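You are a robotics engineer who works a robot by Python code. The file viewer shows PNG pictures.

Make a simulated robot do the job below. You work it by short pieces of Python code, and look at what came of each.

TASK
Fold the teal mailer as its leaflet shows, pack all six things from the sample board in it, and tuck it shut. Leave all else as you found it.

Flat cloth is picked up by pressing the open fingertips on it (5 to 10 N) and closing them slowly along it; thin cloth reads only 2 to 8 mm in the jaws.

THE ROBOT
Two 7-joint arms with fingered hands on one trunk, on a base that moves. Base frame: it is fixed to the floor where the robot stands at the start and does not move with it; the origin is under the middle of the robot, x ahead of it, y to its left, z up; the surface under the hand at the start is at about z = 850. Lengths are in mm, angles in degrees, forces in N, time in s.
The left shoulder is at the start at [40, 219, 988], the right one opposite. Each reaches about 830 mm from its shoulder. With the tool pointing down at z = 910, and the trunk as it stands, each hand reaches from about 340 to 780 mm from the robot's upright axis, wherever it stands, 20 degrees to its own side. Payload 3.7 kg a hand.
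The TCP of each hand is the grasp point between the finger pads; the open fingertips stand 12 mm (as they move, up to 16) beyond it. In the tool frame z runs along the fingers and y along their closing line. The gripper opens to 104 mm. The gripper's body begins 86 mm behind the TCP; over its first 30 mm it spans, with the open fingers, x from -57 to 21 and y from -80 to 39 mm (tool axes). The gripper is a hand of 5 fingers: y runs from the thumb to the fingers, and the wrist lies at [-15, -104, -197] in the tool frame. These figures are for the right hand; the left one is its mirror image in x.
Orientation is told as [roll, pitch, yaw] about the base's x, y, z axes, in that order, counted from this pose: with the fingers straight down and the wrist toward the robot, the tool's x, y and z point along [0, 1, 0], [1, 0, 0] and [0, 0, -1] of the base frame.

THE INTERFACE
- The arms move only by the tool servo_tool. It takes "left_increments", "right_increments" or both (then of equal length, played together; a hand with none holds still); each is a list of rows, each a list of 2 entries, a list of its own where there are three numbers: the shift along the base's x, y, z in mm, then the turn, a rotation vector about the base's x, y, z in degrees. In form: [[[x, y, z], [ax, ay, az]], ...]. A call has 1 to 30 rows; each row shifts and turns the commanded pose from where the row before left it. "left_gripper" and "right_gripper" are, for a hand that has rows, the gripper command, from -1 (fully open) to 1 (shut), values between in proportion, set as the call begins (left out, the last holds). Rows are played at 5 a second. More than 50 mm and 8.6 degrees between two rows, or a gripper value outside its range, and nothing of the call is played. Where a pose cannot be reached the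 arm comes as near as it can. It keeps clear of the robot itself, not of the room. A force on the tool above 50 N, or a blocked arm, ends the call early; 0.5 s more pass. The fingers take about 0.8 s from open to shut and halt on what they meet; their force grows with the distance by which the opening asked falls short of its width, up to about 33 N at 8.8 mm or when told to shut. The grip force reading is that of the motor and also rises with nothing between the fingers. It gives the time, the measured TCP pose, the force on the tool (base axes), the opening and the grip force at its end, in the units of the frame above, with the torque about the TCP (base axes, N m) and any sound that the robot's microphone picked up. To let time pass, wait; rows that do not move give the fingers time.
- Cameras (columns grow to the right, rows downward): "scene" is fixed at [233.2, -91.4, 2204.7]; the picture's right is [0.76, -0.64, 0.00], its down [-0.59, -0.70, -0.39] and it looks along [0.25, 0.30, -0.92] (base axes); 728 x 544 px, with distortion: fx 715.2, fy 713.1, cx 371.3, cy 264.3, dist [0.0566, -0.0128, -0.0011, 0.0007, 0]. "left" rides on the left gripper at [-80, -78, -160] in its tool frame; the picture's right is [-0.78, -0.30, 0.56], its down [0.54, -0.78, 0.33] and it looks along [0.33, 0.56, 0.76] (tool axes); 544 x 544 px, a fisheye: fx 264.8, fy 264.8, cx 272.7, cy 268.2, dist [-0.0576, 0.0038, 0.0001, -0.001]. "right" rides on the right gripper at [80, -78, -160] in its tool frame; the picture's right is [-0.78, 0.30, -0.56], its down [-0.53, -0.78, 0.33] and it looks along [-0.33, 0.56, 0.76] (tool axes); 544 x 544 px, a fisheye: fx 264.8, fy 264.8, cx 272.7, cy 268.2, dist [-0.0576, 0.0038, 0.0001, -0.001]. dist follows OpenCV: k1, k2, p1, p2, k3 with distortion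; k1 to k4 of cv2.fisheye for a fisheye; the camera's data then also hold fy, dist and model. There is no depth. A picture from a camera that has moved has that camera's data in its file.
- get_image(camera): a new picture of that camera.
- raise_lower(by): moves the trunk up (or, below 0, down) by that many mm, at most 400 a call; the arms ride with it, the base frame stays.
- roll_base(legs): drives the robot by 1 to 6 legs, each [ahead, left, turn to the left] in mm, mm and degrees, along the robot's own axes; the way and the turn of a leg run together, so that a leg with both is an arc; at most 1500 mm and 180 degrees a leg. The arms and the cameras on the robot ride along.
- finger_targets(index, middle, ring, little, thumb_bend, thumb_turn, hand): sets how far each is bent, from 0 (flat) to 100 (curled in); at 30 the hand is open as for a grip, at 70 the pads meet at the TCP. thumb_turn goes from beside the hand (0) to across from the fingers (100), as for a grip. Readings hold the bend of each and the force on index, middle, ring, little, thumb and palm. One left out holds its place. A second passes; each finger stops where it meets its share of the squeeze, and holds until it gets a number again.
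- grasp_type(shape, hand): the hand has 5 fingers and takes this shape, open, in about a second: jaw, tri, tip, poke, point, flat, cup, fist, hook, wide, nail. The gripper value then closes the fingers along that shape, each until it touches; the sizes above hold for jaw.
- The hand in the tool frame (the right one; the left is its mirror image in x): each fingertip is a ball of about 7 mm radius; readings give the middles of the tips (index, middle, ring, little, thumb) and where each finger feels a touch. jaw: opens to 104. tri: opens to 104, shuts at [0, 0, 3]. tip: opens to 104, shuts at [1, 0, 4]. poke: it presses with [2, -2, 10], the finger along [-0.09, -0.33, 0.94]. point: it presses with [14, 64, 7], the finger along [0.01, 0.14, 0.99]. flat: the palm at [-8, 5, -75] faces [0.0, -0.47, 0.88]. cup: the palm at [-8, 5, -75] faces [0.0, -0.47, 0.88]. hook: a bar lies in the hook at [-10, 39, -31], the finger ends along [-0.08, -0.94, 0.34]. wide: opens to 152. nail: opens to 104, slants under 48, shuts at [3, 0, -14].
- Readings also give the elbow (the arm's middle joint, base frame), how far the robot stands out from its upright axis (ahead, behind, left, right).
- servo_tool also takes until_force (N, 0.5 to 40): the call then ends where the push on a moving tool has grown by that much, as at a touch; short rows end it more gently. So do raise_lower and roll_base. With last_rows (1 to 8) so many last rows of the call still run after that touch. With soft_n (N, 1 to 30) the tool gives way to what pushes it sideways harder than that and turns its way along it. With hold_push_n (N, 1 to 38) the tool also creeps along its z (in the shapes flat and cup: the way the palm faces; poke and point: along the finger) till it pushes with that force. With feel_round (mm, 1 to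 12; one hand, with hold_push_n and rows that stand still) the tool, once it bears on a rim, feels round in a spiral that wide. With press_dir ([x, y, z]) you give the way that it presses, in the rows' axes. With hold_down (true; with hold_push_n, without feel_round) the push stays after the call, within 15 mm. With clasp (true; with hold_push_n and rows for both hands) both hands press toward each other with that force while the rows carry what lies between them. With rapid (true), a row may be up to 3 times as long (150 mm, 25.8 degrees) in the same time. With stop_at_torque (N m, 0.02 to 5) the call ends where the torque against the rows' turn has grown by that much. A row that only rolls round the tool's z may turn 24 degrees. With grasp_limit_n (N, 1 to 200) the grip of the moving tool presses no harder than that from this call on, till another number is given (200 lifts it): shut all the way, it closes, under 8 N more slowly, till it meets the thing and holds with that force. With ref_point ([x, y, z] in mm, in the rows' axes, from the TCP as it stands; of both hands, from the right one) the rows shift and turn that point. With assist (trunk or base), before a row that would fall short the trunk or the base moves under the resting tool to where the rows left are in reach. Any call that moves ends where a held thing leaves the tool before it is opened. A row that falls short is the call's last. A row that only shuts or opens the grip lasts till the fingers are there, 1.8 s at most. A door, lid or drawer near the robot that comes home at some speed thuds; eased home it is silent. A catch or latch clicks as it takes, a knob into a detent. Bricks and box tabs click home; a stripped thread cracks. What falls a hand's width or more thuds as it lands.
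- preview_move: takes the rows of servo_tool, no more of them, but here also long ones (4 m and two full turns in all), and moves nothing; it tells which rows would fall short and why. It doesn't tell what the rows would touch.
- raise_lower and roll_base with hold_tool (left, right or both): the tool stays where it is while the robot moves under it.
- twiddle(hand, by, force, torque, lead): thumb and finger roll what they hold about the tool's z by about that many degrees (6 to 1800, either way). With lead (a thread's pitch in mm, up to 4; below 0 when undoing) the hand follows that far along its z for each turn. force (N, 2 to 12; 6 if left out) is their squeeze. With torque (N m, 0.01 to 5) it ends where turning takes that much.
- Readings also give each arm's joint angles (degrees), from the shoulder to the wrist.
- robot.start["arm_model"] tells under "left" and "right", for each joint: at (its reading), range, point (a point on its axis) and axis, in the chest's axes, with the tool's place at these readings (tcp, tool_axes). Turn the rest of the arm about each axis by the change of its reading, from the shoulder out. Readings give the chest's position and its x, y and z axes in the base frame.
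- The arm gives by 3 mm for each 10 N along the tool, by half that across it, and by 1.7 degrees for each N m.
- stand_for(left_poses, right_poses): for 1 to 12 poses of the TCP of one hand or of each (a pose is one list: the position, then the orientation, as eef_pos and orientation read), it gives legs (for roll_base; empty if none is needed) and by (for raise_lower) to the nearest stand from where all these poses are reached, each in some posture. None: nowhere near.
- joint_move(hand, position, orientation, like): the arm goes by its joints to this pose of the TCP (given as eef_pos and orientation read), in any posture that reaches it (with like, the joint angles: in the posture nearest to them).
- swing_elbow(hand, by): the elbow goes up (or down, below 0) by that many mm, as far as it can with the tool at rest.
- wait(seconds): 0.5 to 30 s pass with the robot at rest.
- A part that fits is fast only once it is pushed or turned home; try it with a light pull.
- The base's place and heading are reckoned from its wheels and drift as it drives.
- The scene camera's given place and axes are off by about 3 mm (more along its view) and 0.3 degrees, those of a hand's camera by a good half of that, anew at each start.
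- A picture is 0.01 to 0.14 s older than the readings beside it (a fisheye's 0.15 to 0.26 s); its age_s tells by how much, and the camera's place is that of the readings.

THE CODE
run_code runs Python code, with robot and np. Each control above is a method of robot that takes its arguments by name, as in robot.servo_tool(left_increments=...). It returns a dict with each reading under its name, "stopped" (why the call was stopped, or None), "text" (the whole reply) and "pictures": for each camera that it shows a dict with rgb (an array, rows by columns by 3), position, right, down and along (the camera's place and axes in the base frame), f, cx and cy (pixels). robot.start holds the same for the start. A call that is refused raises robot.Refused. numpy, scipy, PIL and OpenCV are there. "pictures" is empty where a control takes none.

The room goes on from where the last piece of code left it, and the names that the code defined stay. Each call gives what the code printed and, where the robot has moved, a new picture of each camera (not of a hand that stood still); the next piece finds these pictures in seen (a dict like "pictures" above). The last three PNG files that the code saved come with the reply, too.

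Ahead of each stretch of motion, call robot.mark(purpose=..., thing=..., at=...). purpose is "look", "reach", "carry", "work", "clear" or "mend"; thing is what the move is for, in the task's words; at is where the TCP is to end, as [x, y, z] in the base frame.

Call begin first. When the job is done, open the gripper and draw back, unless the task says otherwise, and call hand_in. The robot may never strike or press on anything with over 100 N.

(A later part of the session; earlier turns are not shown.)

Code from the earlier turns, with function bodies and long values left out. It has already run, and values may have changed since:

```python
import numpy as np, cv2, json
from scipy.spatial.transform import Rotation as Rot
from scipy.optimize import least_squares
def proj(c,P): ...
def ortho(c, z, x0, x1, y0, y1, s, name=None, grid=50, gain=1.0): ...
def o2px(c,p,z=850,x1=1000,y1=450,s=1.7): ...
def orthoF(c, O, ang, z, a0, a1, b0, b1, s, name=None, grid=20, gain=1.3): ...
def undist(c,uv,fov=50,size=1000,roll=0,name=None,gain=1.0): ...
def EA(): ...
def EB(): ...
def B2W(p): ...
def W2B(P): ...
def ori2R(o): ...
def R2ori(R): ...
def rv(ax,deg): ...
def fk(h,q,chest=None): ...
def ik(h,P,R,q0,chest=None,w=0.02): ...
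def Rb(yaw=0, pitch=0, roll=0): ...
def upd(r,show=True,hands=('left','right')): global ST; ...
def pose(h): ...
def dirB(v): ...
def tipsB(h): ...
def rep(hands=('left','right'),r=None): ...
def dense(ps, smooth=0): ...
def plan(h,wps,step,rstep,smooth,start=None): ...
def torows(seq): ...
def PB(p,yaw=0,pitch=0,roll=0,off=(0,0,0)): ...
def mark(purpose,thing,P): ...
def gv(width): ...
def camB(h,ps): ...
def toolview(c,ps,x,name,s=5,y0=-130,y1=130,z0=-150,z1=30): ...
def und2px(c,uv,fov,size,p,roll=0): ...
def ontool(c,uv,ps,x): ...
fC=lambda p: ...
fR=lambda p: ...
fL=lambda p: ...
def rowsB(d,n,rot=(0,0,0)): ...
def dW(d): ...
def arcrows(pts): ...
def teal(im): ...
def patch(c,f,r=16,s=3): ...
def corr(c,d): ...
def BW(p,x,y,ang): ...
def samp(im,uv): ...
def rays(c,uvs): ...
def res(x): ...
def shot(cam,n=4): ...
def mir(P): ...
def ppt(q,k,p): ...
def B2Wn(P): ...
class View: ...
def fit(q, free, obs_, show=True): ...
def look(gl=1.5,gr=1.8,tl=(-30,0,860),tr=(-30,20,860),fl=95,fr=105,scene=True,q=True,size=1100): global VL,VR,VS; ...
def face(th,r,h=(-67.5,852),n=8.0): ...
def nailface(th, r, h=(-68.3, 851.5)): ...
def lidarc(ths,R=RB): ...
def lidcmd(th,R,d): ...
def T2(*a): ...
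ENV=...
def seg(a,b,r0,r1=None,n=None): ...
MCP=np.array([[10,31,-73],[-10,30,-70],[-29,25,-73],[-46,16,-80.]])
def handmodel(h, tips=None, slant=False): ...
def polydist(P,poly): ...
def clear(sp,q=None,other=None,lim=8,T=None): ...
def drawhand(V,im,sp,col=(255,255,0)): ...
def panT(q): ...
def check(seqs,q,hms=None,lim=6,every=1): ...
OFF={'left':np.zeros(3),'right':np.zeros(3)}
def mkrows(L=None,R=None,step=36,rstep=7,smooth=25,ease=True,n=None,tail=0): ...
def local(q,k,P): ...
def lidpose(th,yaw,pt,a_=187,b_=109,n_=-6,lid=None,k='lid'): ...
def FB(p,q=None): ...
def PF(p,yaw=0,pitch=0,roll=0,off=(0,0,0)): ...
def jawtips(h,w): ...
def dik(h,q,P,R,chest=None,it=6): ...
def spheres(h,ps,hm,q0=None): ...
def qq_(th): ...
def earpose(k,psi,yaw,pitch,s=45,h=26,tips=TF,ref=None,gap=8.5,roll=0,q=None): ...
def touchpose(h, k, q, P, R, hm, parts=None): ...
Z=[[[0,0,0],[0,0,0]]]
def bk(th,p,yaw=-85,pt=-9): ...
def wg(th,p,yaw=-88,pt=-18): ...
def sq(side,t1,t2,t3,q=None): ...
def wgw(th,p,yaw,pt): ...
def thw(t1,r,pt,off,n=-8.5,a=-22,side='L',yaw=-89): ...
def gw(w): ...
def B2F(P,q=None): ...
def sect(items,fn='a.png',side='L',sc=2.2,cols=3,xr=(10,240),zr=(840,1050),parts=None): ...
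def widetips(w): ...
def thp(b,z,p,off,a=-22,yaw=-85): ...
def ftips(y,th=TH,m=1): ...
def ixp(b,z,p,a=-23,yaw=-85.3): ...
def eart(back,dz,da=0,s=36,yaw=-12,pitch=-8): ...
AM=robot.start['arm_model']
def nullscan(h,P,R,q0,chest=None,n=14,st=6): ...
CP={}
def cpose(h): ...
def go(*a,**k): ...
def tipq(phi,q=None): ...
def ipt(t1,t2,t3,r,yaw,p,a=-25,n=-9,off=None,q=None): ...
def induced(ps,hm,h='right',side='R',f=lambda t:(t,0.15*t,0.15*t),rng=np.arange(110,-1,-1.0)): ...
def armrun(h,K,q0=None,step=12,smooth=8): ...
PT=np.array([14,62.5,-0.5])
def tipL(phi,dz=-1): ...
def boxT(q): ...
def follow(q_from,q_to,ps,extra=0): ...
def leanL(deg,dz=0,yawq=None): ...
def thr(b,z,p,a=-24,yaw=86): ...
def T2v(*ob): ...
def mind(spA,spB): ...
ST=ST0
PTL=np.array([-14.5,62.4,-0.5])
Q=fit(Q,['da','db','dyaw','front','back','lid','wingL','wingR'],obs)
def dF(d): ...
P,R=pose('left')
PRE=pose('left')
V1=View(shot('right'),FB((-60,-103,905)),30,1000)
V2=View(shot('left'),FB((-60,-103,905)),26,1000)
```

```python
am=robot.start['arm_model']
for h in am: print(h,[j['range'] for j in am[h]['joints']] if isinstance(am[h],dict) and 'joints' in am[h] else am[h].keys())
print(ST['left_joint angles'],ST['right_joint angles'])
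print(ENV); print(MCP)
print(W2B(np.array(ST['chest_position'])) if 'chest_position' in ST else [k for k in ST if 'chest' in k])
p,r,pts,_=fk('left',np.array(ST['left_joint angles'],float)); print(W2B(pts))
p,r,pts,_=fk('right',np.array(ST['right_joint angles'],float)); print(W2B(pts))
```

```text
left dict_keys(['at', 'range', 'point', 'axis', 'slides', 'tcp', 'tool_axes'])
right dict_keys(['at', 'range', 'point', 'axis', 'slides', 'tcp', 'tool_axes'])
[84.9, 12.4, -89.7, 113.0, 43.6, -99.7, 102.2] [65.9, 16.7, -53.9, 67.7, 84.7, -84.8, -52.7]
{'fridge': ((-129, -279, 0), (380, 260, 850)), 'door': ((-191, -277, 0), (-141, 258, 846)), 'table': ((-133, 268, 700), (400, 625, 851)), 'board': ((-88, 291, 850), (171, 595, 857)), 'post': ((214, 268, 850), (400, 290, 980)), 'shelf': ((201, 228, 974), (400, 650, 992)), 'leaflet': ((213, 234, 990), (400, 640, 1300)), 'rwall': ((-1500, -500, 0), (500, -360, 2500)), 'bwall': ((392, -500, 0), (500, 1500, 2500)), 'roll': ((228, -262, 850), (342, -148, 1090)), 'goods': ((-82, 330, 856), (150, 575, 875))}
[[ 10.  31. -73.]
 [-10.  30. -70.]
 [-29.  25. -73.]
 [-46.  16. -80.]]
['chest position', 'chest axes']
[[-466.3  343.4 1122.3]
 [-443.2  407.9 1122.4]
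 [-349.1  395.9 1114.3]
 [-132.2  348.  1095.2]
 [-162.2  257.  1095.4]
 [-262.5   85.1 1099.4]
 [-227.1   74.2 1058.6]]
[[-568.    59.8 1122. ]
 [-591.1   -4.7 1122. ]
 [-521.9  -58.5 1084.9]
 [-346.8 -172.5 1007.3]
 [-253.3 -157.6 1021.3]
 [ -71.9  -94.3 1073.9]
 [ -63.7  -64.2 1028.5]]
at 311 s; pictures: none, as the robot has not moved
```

```python
print(AM['left']['range'],AM['right']['range'])
def chain(h,poses,q0=None,p0=None,show=True):
    q=np.array(ST[h+'_joint angles'] if q0 is None else q0,float); prev=p0 or pose(h); out=[]
    for lab,ps in poses:
        n=max(2,int(max(np.linalg.norm(ps[0]-prev[0])/25,np.degrees(Rot.from_matrix(ps[1]@prev[1].T).magnitude())/5)))
        dv=Rot.from_matrix(ps[1]@prev[1].T).as_rotvec(); e=0
        for u in np.linspace(0,1,n+1)[1:]:
            P=prev[0]+(ps[0]-prev[0])*u; R=Rot.from_rotvec(dv*u).as_matrix()@prev[1]
            q=dik(h,q,P,R,it=10); p,r,pts,_=fk(h,q); e=max(e,np.linalg.norm(p-P))
        pts=W2B(pts); prev=ps
        if show: print(f'{lab:10s}',np.round(q).astype(int),'elbow',np.round(pts[3]).astype(int),'wrist',np.round(pts[5]).astype(int),'err',round(e,1))
    return q
Qs=dict(Q)
for yaw in (0,-10):
    Q=dict(Qs,da=-18,db=108,dyaw=yaw); print('yaw',yaw)
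    chain('left',[('cold',PB((15,532,870),-84)),('place',PF((5,-36,865),-90)),('feath',PB((102,384,870),18)),('place',PF((5,30,865),-90)),('feed',PB((-6,372,870),-26)),('slides',PB((125,535,870),-13)),('swabs',PB((-64,394,870),0)),('place',PF((5,0,895),0)),
      ('tuck0',PF((85,20,1095),0,0)),('tuck1',PF((40,20,1051),0,-95)),('wing0',PF((90,148,1000),-35,-40,0,PTL)),('wing1',PF((44,103,1000),-35,-40,0,PTL)),('wing2',PF((-18,103,946),-35,-40,0,PTL))])
    chain('right',[('wing0',PF((90,-148,1000),35,-40,0,PT)),('wing1',PF((44,-103,1000),35,-40,0,PT)),('wing2',PF((-18,-103,946),35,-40,0,PT)),('back',PF((85,-70,890),35,0,0,PT))])
Q=Qs
```

```text
[[-66.0, 170.0], [-23.0, 147.0], [-147.0, 147.0], [2.0, 144.0], [-164.0, 164.0], [-115.0, 115.0], [-172.0, 172.0]] [[-66.0, 170.0], [-23.0, 147.0], [-147.0, 147.0], [2.0, 144.0], [-164.0, 164.0], [-115.0, 115.0], [-172.0, 172.0]]
yaw 0
cold       [ 84  80 -94  71 129 -72 -82] elbow [-269  673 1114] wrist [  19  637 1067] err 0.0
place      [ 88  28 -99  76 109 -47 -31] elbow [-127  435 1112] wrist [   2  176 1062] err 0.0
feath      [ 101   56 -116   94   57  -66   87] elbow [-180  584 1152] wrist [  -2  366 1067] err 0.0
place      [  91   39 -104   85  114  -45  -36] elbow [-137  493 1125] wrist [   2  242 1062] err 0.0
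feed       [ 107   77 -121  117   61  -47   47] elbow [-256  664 1140] wrist [ -93  431 1067] err 0.0
slides     [ 105   74 -120   77   90  -39   12] elbow [-245  656 1139] wrist [  27  573 1067] err 0.0
swabs      [ 108   80 -123  133   44  -69   84] elbow [-272  675 1135] wrist [-168  409 1067] err 0.0
place      [ 101   22 -110   97   61  -77  102] elbow [-130  404 1175] wrist [-117  123 1092] err 0.0
tuck0      [ 116   22 -101   73   79  -83   70] elbow [-153  410 1252] wrist [ -37  143 1292] err 0.0
tuck1      [  88   17 -126   99  -40 -115  111] elbow [-128  378 1100] wrist [-167  143  929] err 44.3
wing0      [ 117   75 -138  121  -18  -29  111] elbow [-255  662 1154] wrist [-119  426 1044] err 5.2
wing1      [ 116   69 -138  131  -15  -44  111] elbow [-230  640 1165] wrist [-165  381 1044] err 0.0
wing2      [ 102   68 -140  138  -30  -58  115] elbow [-221  635 1136] wrist [-227  381  990] err 0.0
wing0      [ 52  23 -31  71  90 -48 -46] elbow [-399 -196  956] wrist [-120 -210 1043] err 0.0
wing1      [ 46  28 -34  90  80 -43 -31] elbow [-435 -209  935] wrist [-166 -165 1043] err 0.0
wing2      [ 32  35 -32 101  81 -38 -32] elbow [-503 -221  906] wrist [-228 -165  989] err 0.0
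back       [ 68  12 -52  62  65 -71 -18] elbow [-329 -151 1016] wrist [ -53  -81 1087] err 0.0
yaw -10
cold       [ 84  80 -94  71 129 -72 -82] elbow [-269  673 1114] wrist [  19  637 1067] err 0.0
place      [ 87  27 -97  72 116 -53 -45] elbow [-126  426 1105] wrist [  14  172 1062] err 0.0
feath      [ 102   56 -118   94   57  -66   87] elbow [-180  583 1155] wrist [  -2  366 1067] err 0.0
place      [  89   36 -100   77  120  -53  -51] elbow [-133  478 1115] wrist [  25  237 1062] err 0.0
feed       [ 107   77 -120  117   61  -47   47] elbow [-256  664 1140] wrist [ -93  431 1067] err 0.0
slides     [ 105   74 -120   77   90  -39   12] elbow [-245  656 1139] wrist [  27  573 1067] err 0.0
swabs      [ 108   80 -123  133   44  -69   84] elbow [-272  675 1135] wrist [-168  409 1067] err 0.0
place      [ 102   25 -111   99   60  -71   93] elbow [-130  421 1177] wrist [-113  140 1092] err 0.0
tuck0      [ 116   22 -101   72   81  -77   61] elbow [-153  410 1251] wrist [ -31  146 1292] err 0.0
tuck1      [  92   19 -131  101  -40 -115  120] elbow [-126  390 1119] wrist [-157  168  930] err 9.5
wing0      [ 121   68 -144  108  -54  -17  150] elbow [-231  639 1177] wrist [ -63  439 1044] err 0.2
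wing1      [ 123   66 -147  121  -33  -27  130] elbow [-228  633 1186] wrist [-116  402 1044] err 1.2
wing2      [ 112   72 -147  129  -42  -37  126] elbow [-240  651 1149] wrist [-177  413  990] err 0.2
wing0      [ 45  31 -32  89  72 -40 -22] elbow [-445 -218  937] wrist [-173 -187 1043] err 0.0
wing1      [ 39  31 -33 103  57 -41  -6] elbow [-464 -213  919] wrist [-211 -135 1043] err 0.0
wing2      [ 25  36 -31 114  51 -35  -4] elbow [-533 -216  892] wrist [-272 -124  989] err 0.0
back       [ 62  14 -47  74  53 -75  -3] elbow [-348 -160  988] wrist [ -86  -73 1087] err 0.0
at 311 s; pictures: none, as the robot has not moved
```

```python
Q.update(back=83.5,lid=2.2,wingL=6,wingR=3,ridgeR=90,inR=90,dyaw=5,da=-42,db=110)
Pc=PRE[0]+np.array(dW(dF((-4.5,2.5,0)))); Pc[2]=891.5
CP['left']=(Pc,PRE[1])
pB=W2B(Pc)
K=[(Pc+[0,0,62],PRE[1]),PB((-150,130,975),-30),PB((-90,380,975),-62),PB((15,532,940),-84)]
rowsL,sL=mkrows(L=K,step=40,rstep=7,smooth=25)
n=len(rowsL['left_increments']); print(n)
Qn=dict(Q,da=-18,db=108,dyaw=-2)
P,R=pose('right'); f=B2F(W2B(P)); tgt=(B2W(FB(f,Qn)),rv([0,0,1],-7)@R)
rowsR,sR=mkrows(R=[tgt],n=7)
rr=Z*5+rowsR['right_increments']; rr+=Z*(n-len(rr))
print(robot.preview_move(left_increments=rowsL['left_increments'],right_increments=rr)['text'].split('\n')[0])
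check(sL,Q,lim=10)
print(W2B(tgt[0]),[np.round(W2B(p[0])) for p in sL['left'][:6]])
```

```text
16
every row is in reach
1 left index/efR:1 index/sideR:1 index/ridgeR:-3 index/inR:-3 index/other index:17 index/other thumb:10 index/other palm:0 indextip/efR:-3 indextip/sideR:0 indextip/ridgeR:-7 indextip/inR:-7 indextip/other thumb:16
2 left index/other index:15 index/other palm:-3 indextip/other index:14 indextip/other palm:0
3 left index/other palm:19 indextip/other palm:16
[-50.6   2.1 873. ] [array([-150.,   38.,  892.]), array([-150.,   38.,  911.]), array([-150.,   50.,  947.]), array([-150.,   85.,  964.]), array([-148.,  123.,  971.]), array([-142.,  162.,  975.])]
at 311 s; pictures: scene
```

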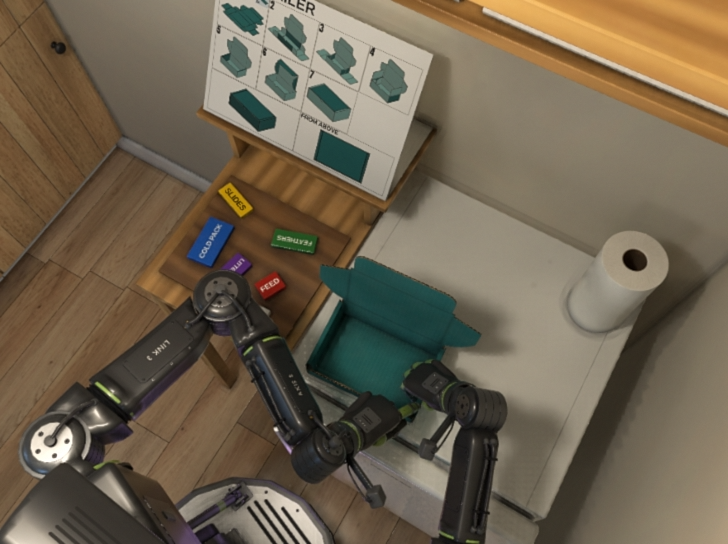

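```python
K=[(Pc+[0,0,36],PRE[1]),(Pc+np.array(dW((-16,14,58))),PRE[1]),PB((-155,140,975),-30),PB((-90,380,975),-62),PB((15,532,940),-84)]
rowsL,sL=mkrows(L=K,step=38,rstep=7,smooth=12)
n=len(rowsL['left_increments']); rr=Z*6+rowsR['right_increments']; rr+=Z*(n-len(rr))
check(sL,Q,lim=6); print(n,[np.round(W2B(p[0])) for p in sL['left'][:5]])
t=robot.preview_move(left_increments=rowsL['left_increments'],right_increments=rr)['text']; assert 'every row is in reach' in t
mark('reach','COLD PACK',K[-1])
upd(robot.servo_tool(left_increments=rowsL['left_increments'],right_increments=rr)); CP.clear(); OFF['left']=np.zeros(3); OFF['right']=np.zeros(3)
Q=Qn
VR=View(shot('right'),(-20,100,890),90,1100); VR.img('a.png',None,gain=1.8)
VL=View(shot('left'),(20,470,860),90,1100); VL.img('b.png',None,gain=1.4)
VS=View(shot('scene'),(20,250,870),30,1200); VS.img('c.png',Q,gain=1.4)
```

```text
1 left index/efR:0 index/sideR:1 index/ridgeR:-4 index/inR:-4 index/other thumb:10 index/other palm:1 indextip/efR:-3 indextip/sideR:0 indextip/ridgeR:-7 indextip/inR:-7
2 left index/other palm:5 indextip/other palm:10
17 [array([-150.,   38.,  892.]), array([-150.,   38.,  910.]), array([-160.,   49.,  942.]), array([-162.,   81.,  958.]), array([-158.,  116.,  968.])]
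t 315.8 stopped: None
   | right_touch: [[3.9, 9.6, 3.1], [-12.2, 16.1, 4.5], -, -, [-3.7, 2.6, 1.3]]
   | left joints allow a turn about the tool's z of: [100.0, -230.0]
   | right joints allow a turn about the tool's z of: [200.0, -50.0]
   | stops so far: 1, the hardest at 52 N
  left tcpB [ 14.7 533.2 940.2] rpyB [ -0.1  -0.1 -83.9] F [ 0.4  1.1 -0.1] w 96.0 ff [0.1, 0.0, 0.0, 0.0, 0.0, 0.0] elbowB [-271.9  677.1 1117. ]
  right tcpB [-49.6   2.1 871.5] rpyB [ 0.2  2.7 67.7] F [-0.6  0.3  0.7] w 10.6 ff [2.3, 1.0, 0.2, 0.0, 3.5, 0.0] elbowB [-347.  -171.9 1006.5]
at 316 s; pictures: scene, right, left, a.png, b.png, c.png
```

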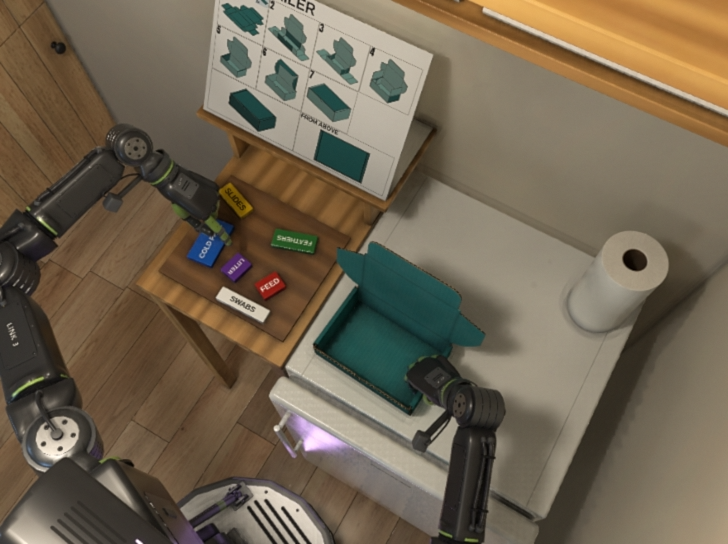

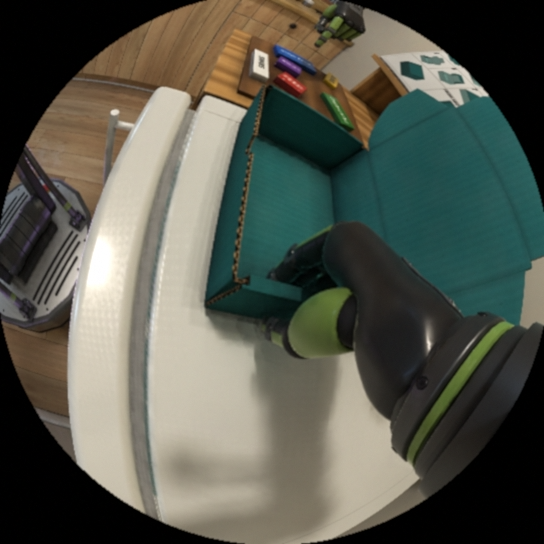

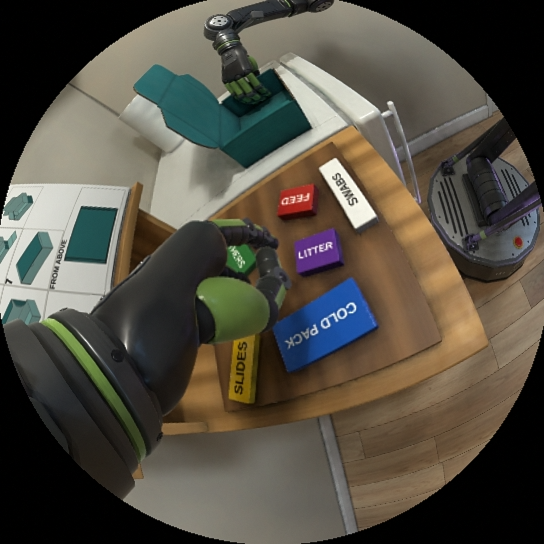

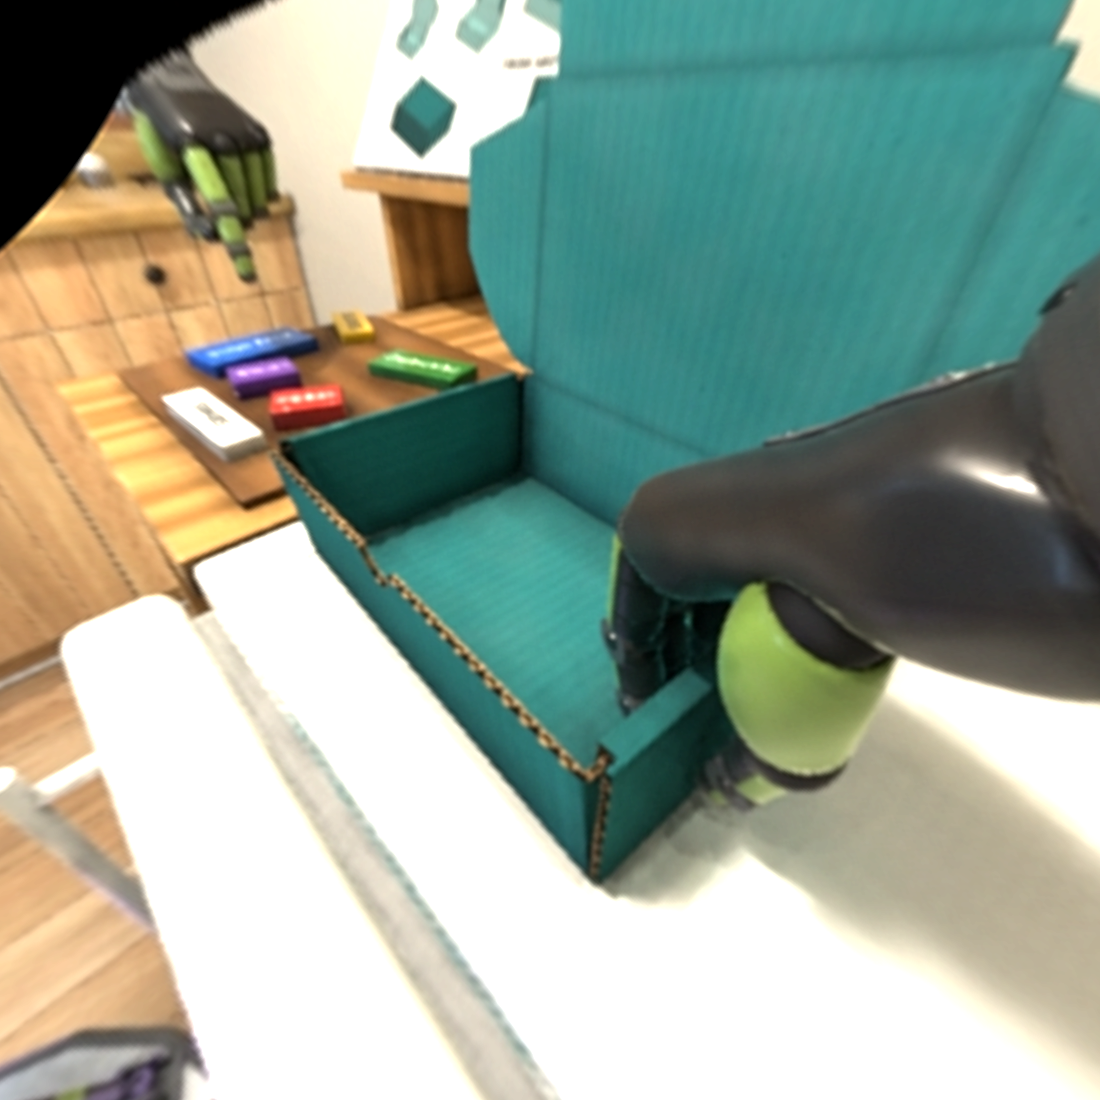

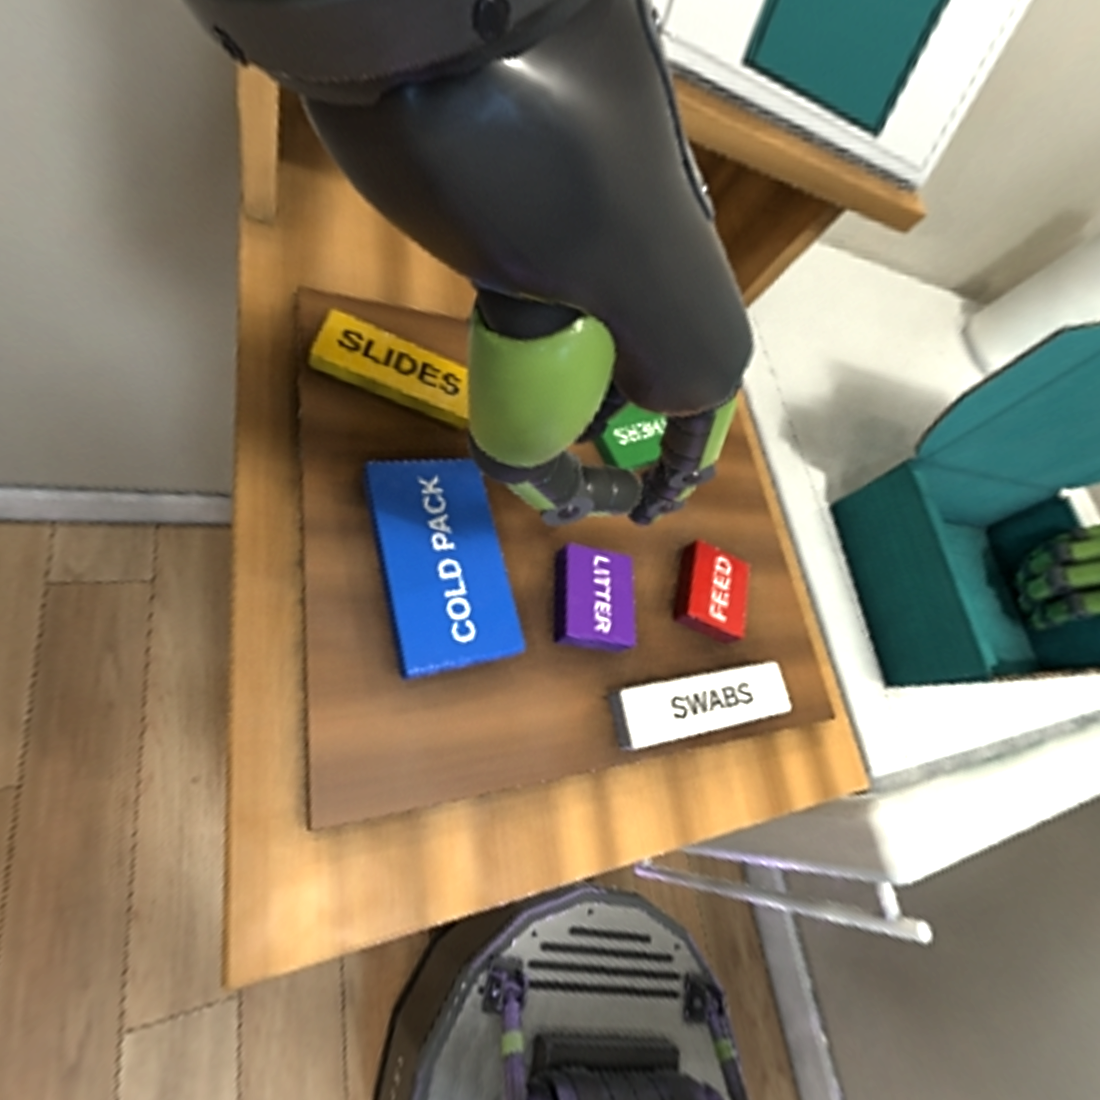

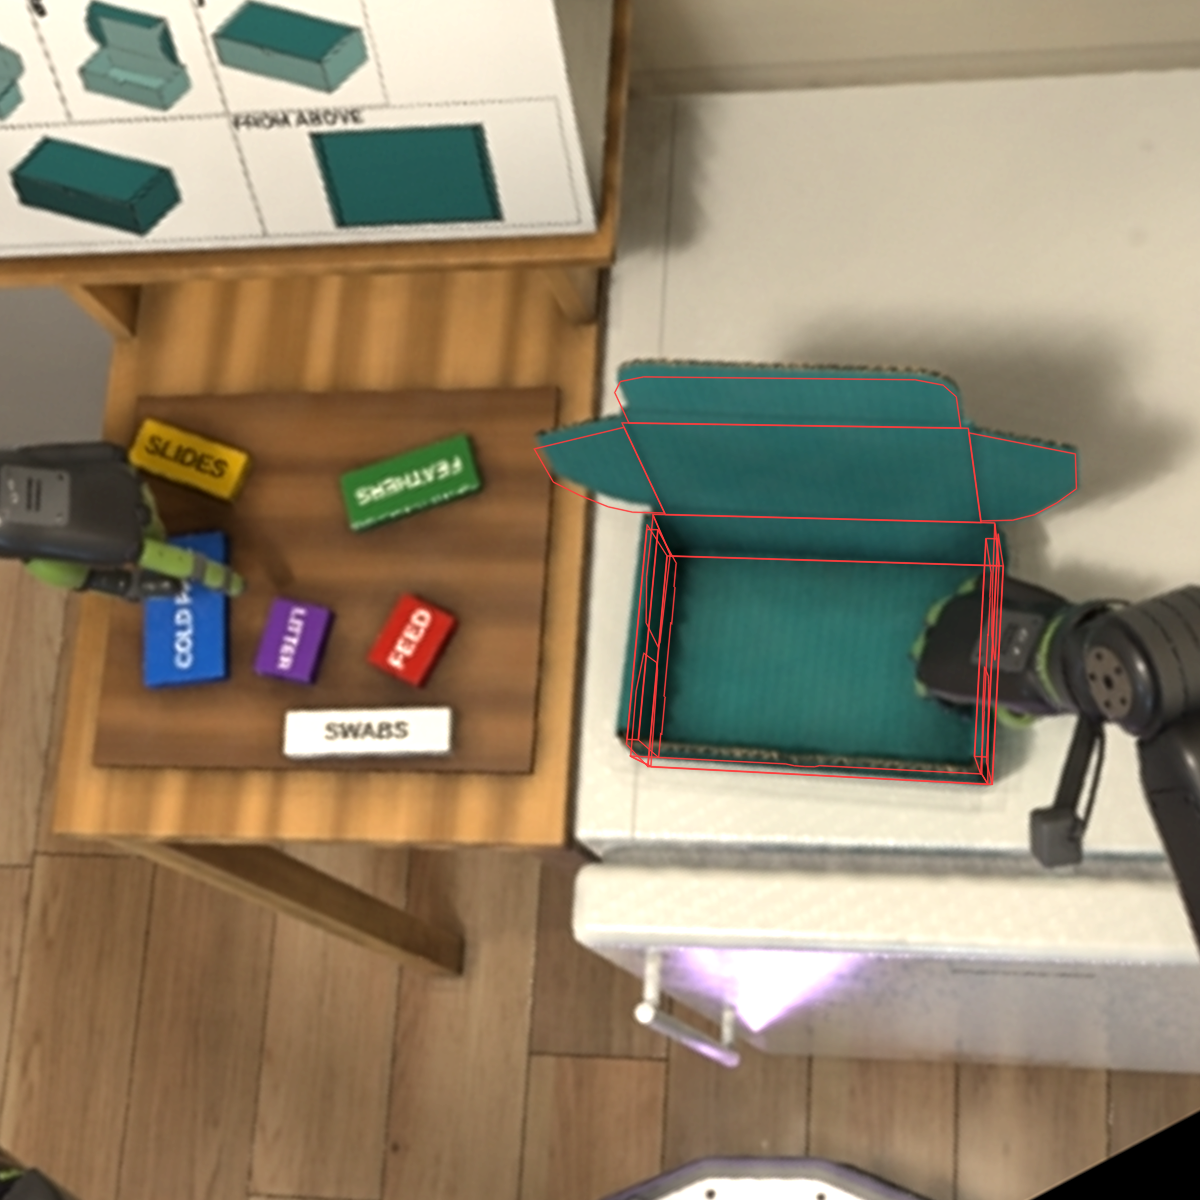

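```python
upd(robot.grasp_type(shape='tri',hand='left'),hands=('left',))
print(ST['left_fingertips'],ST['left_bend'])
P,R=pose('right')
tg=(P+R@np.array([0,7,0.])+[0,0,1],rv([0,0,1],10)@R)
mark('clear','right wall of the mailer',tg)
rowsR,sR=mkrows(R=[tg],n=3,ease=False)
upd(robot.servo_tool(right_increments=Z+rowsR['right_increments'],right_gripper=gv(60),grasp_limit_n=200),hands=('right',))
print(ST['right_fingertips'],[B2F(t) for t in tipsB('right')])
CL=shot('left'); CR=shot('right'); CS=shot('scene')
VL=View(CL,(20,470,860),62,1300); VL.img('b.png',None,gain=1.2)
VR=View(CR,(-20,100,890),90,1100); VR.img('a.png',None,gain=1.8)
VG=View(CR,(20,450,865),26,1300); VG.img('c.png',None,gain=1.2)
```

```text
t 316.7 stopped: None
   | right_touch: [[3.8, 9.8, 2.2], [-12.5, 15.8, 4.8], -, -, [-3.9, 3.5, 1.4]]
   | stops so far: 1, the hardest at 52 N
  left tcpB [ 14.7 533.2 940. ] rpyB [ -0.1  -0.1 -83.9] F [ 0.  -0.8 -0.6] w 95.2 ff [0.0, 0.1, 0.1, 0.0, 0.0, 0.1] elbowB [-271.9  677.1 1117. ]
[[-8.4, 59.0, 2.9], [9.0, 55.2, 4.4], [24.6, -8.4, -56.7], [36.4, -8.4, -64.3], [-1.2, -55.2, 2.2]] [30.0, 33.0, 96.0, 98.0, 35.0, 98.0]
t 318.9 stopped: None
   | right joints allow a turn about the tool's z of: [200.0, -40.0]
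   | stops so far: 1, the hardest at 52 N
  right tcpB [-47.    8.8 872.6] rpyB [ 0.4  2.1 77.6] F [ 0.5  0.1 -0.6] w 60.8 ff [0.1, 0.0, 0.0, 0.0, 0.1, 0.0] elbowB [-331.9 -157.7 1016.1]
[[6.4, 37.4, 3.7], [-10.7, 37.1, 3.9], [-26.5, 36.8, -0.5], [-41.4, 39.2, -12.0], [0.0, -38.1, 2.3]] [array([-25.1, -62.4, 867.6]), array([ -8.4, -65.8, 867.3]), array([  7.2, -68.8, 871.6]), array([ 22.4, -68.7, 882.9]), array([ -32.5, -137.7,  871.7])]
at 319 s; pictures: scene, right, left, b.png, a.png, c.png
```

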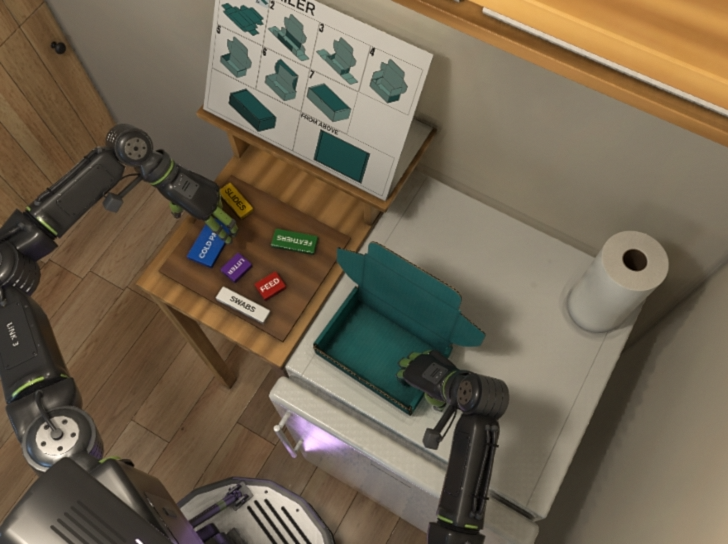

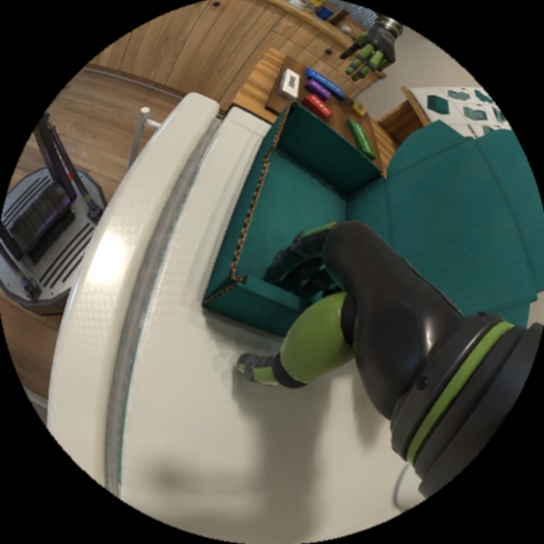

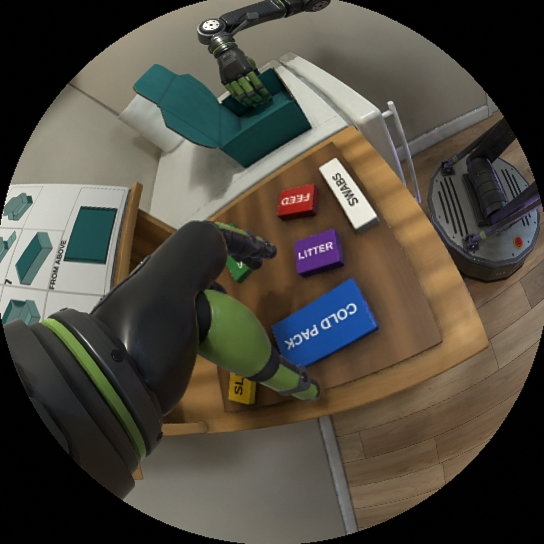

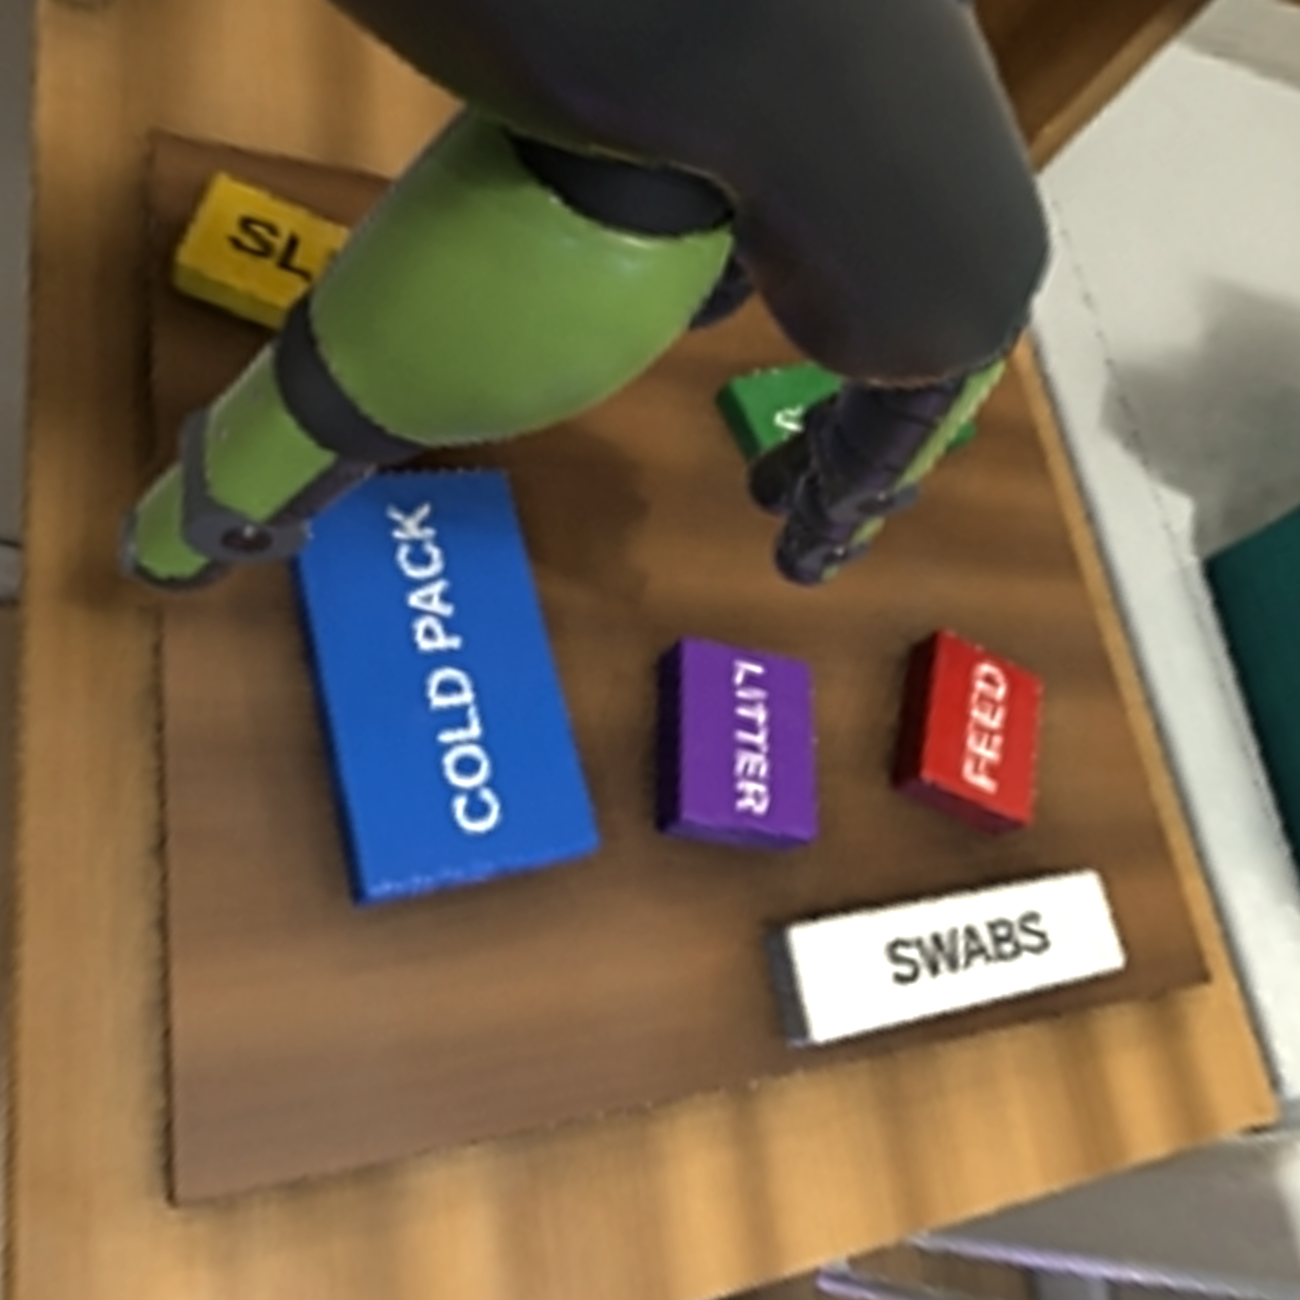

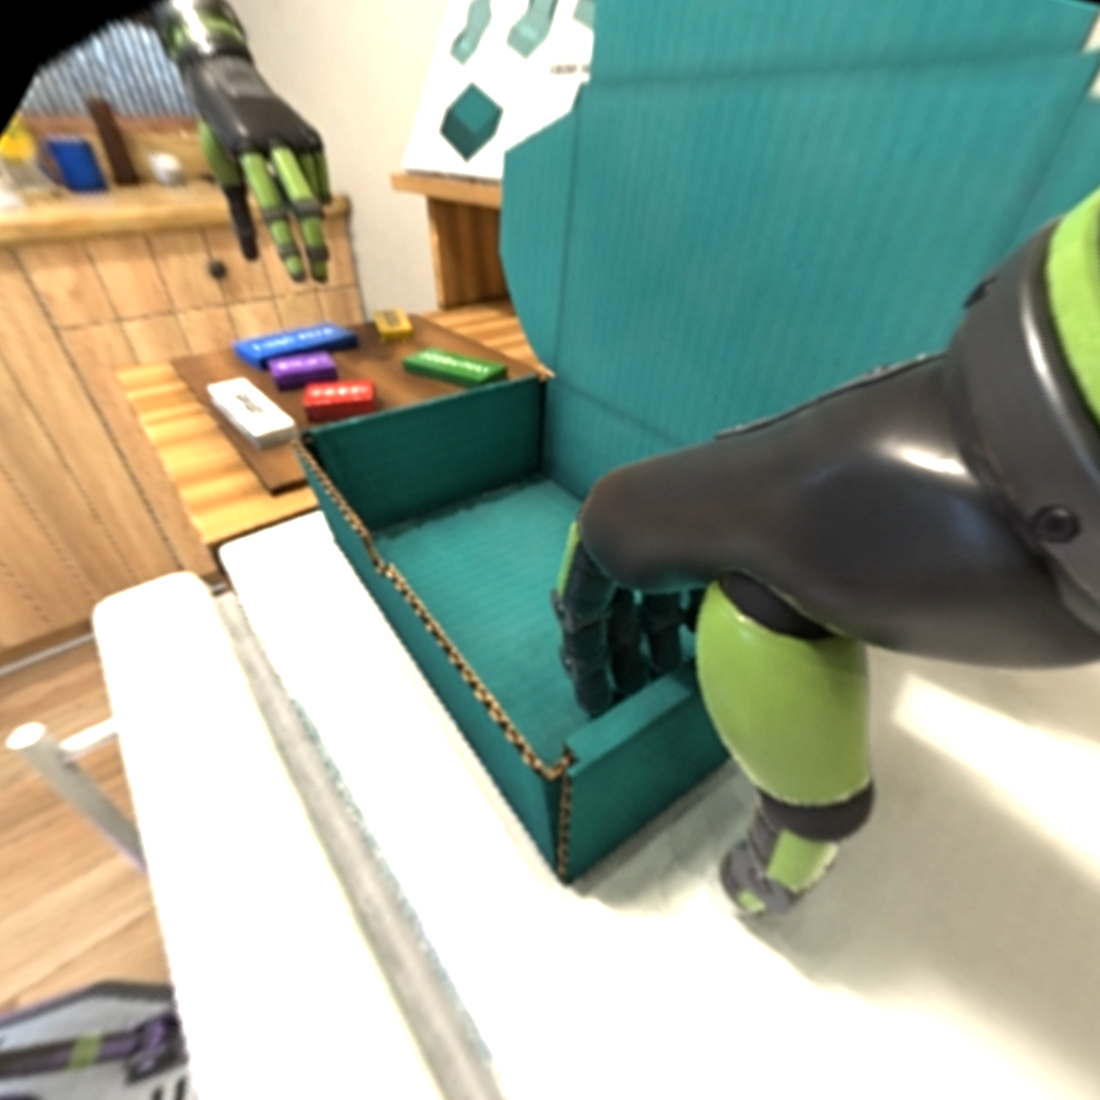

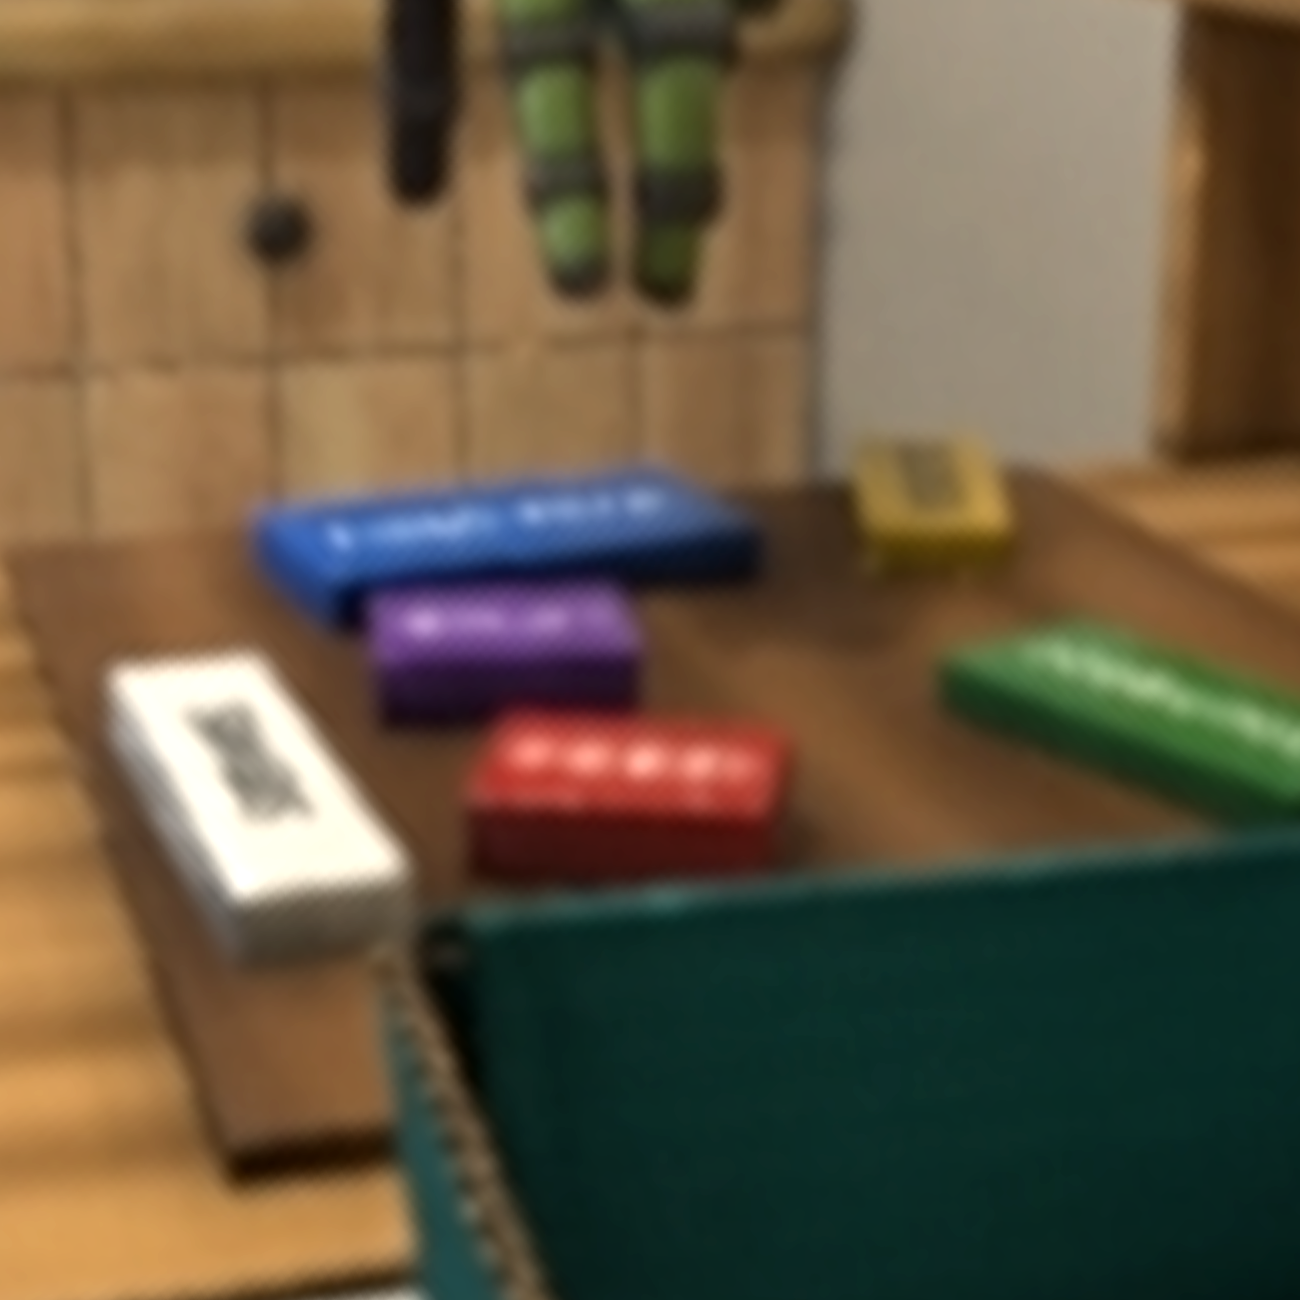

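```python
# corner code: (sl, sw, top) ; long axis at angle th, width axis at th+90
def gpt(g,c):
    a,b,th,L,Wd,zt=g; u=np.array([np.cos(np.radians(th)),np.sin(np.radians(th))]); v=np.array([-u[1],u[0]])
    p=np.array([a,b])+u*c[0]*L/2+v*c[1]*Wd/2; return np.array([p[0],p[1],zt if c[2] else ZB])
ZB=856.
G0={'COLD':[15,532,5,99,55,870],'LITTER':[-6,453,-12,49.5,38,872],'FEED':[-6,372,-26,48,37.5,872],'SWABS':[-64,394,90,100,28,870],'SLIDES':[125,535,70,71,32,870],'FEATH':[102,384,108,91,40,870]}
VS0=VS
GO={'COLD':[(VL,(505,472),(1,-1,1)),(VL,(598,843),(-1,-1,1)),(VL,(362,895),(-1,1,1)),(VG,(252,520),(-1,1,1)),(VG,(330,590),(-1,-1,1)),(VG,(760,528),(1,-1,1)),(VG,(660,465),(1,1,1)),(VG,(760,578),(1,-1,0)),(VS0,(226,532),(1,-1,1)),(VS0,(226,680),(-1,-1,1)),(VS0,(144,686),(-1,1,1))],
'LITTER':[(VL,(685,638),(1,1,1)),(VL,(810,660),(1,-1,1)),(VL,(820,838),(-1,-1,1)),(VL,(682,820),(-1,1,1)),(VL,(658,830),(-1,1,0)),(VG,(368,595),(-1,1,1)),(VG,(612,583),(1,1,1)),(VG,(640,645),(1,-1,1)),(VG,(375,665),(-1,-1,1)),(VG,(382,722),(-1,-1,0)),(VS0,(274,597),(1,1,1)),(VS0,(331,608),(1,-1,1)),(VS0,(311,683),(-1,-1,1)),(VS0,(255,670),(-1,1,1))],
'FEED':[(VL,(943,631),(1,1,1)),(VL,(1043,675),(1,-1,1)),(VL,(1032,822),(-1,-1,1)),(VL,(917,775),(-1,1,1)),(VL,(893,787),(-1,1,0)),(VG,(512,710),(-1,1,1)),(VG,(795,735),(1,1,1)),(VG,(778,820),(1,-1,1)),(VG,(470,795),(-1,-1,1)),(VG,(478,868),(-1,-1,0)),(VS0,(406,593),(1,1,1)),(VS0,(455,619),(1,-1,1)),(VS0,(417,686),(-1,-1,1)),(VS0,(368,658),(-1,1,1))],
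'SWABS':[(VL,(788,927),(1,-1,1)),(VL,(1098,871),(-1,-1,1)),(VL,(1126,965),(-1,1,1)),(VL,(812,1042),(1,1,1)),(VL,(790,1048),(1,1,0)),(VG,(108,668),(1,1,1)),(VG,(255,652),(1,-1,1)),(VG,(412,872),(-1,-1,1)),(VG,(228,900),(-1,1,1)),(VG,(232,962),(-1,1,0)),(VS0,(286,712),(1,-1,1)),(VS0,(450,708),(-1,-1,1)),(VS0,(450,752),(-1,1,1)),(VS0,(284,757),(1,1,1))],
'SLIDES':[(VL,(222,173),(1,-1,1)),(VL,(176,257),(1,1,1)),(VL,(175,285),(1,1,0)),(VG,(852,445),(1,1,1)),(VG,(985,437),(1,-1,1)),(VG,(1015,522),(-1,-1,1)),(VG,(868,535),(-1,1,1)),(VG,(870,577),(-1,1,0)),(VS0,(147,418),(1,-1,1)),(VS0,(249,455),(-1,-1,1)),(VS0,(230,499),(-1,1,1))],
'FEATH':[(VL,(728,380),(1,-1,1)),(VG,(945,668),(1,1,1)),(VG,(1080,620),(1,-1,1)),(VG,(945,705),(1,1,0)),(VS0,(340,477),(1,-1,1)),(VS0,(466,433),(-1,-1,1)),(VS0,(481,487),(-1,1,1)),(VS0,(354,531),(1,1,1))]}
def gres(x):
    global ZB
    ZB=x[-1]; offs={id(VS0):np.r_[x[-7:-5],0],id(VG):x[-5:-2]}; out=[]
    for i,k in enumerate(G0):
        g=x[6*i:6*i+6]
        for v,px,c in GO[k]: out+=list(proj(v.c,B2W(gpt(g,c)+offs.get(id(v),0)))-v.uv(px))
    return np.r_[out,x[-7:-5]*0.1,x[-5:-2]*0.25,x[-2],(x[-1]-856)*0.2]
s=least_squares(gres,np.r_[np.concatenate(list(G0.values())),np.zeros(6),856.])
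G={k:s.x[6*i:6*i+6] for i,k in enumerate(G0)}
for k in G: print(k,G[k],'thick',round(G[k][5]-ZB,1))
print('offs',s.x[-7:],'rms',np.sqrt(np.mean(s.fun**2)))
obs=[(VR,(297,440),'front',(-133.3,104)),(VR,(553,773),'front',(-133.3,-104)),(VR,(387,573),'front',(-123,0)),(VR,(565,882),'floor',(-70,-107.5,-1.5)),(VR,(1097,55),'lid',(268.5,-96)),(VR,(581,84),'lid',(268.5,96)),(VR,(505,153),'wingL',(243.5,152.5)),(VR,(546,376),'back',(133.5,104)),(VR,(548,478),'floor',(67.5,98,1.5))]
Q=fit(Q,['da','db','dyaw','front','back','wingL'],obs)
VR.img('a.png',Q,gain=1.8); V4=View(CL,(10,130,930),50,1000); V4.img('b.png',Q,gain=1.6)
```

```text
COLD [ 13.1 530.7   6.3  98.6  56.  869.4] thick 10.0
LITTER [ -8.7 452.  -10.9  49.   39.5 872.8] thick 13.3
FEED [ -7.6 370.7 -25.5  49.   38.6 872.5] thick 13.1
SWABS [-68.8 395.7  92.1 110.4  27.7 870.8] thick 11.3
SLIDES [118.5 540.9  70.1  82.1  32.  868.9] thick 9.4
FEATH [100.9 382.9 109.3  89.   39.  867.6] thick 8.1
offs [  0.6   0.6   0.6   2.2  -0.7   0.  859.4] rms 0.4208542805189698
{'da': np.float64(-14.1), 'db': np.float64(108.7), 'dyaw': np.float64(-2.9), 'front': np.float64(86.0), 'back': np.float64(82.9), 'wingL': np.float64(5.1)} res [-0.8 -0.8  0.7 -0.8  0.8 -1.  -1.6  2.4  2.9 -0.8  1.1 -0.2  2.1 -1.3  2.1  1.2  0.9 -2.8]
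at 319 s; pictures: a.png, b.png
```

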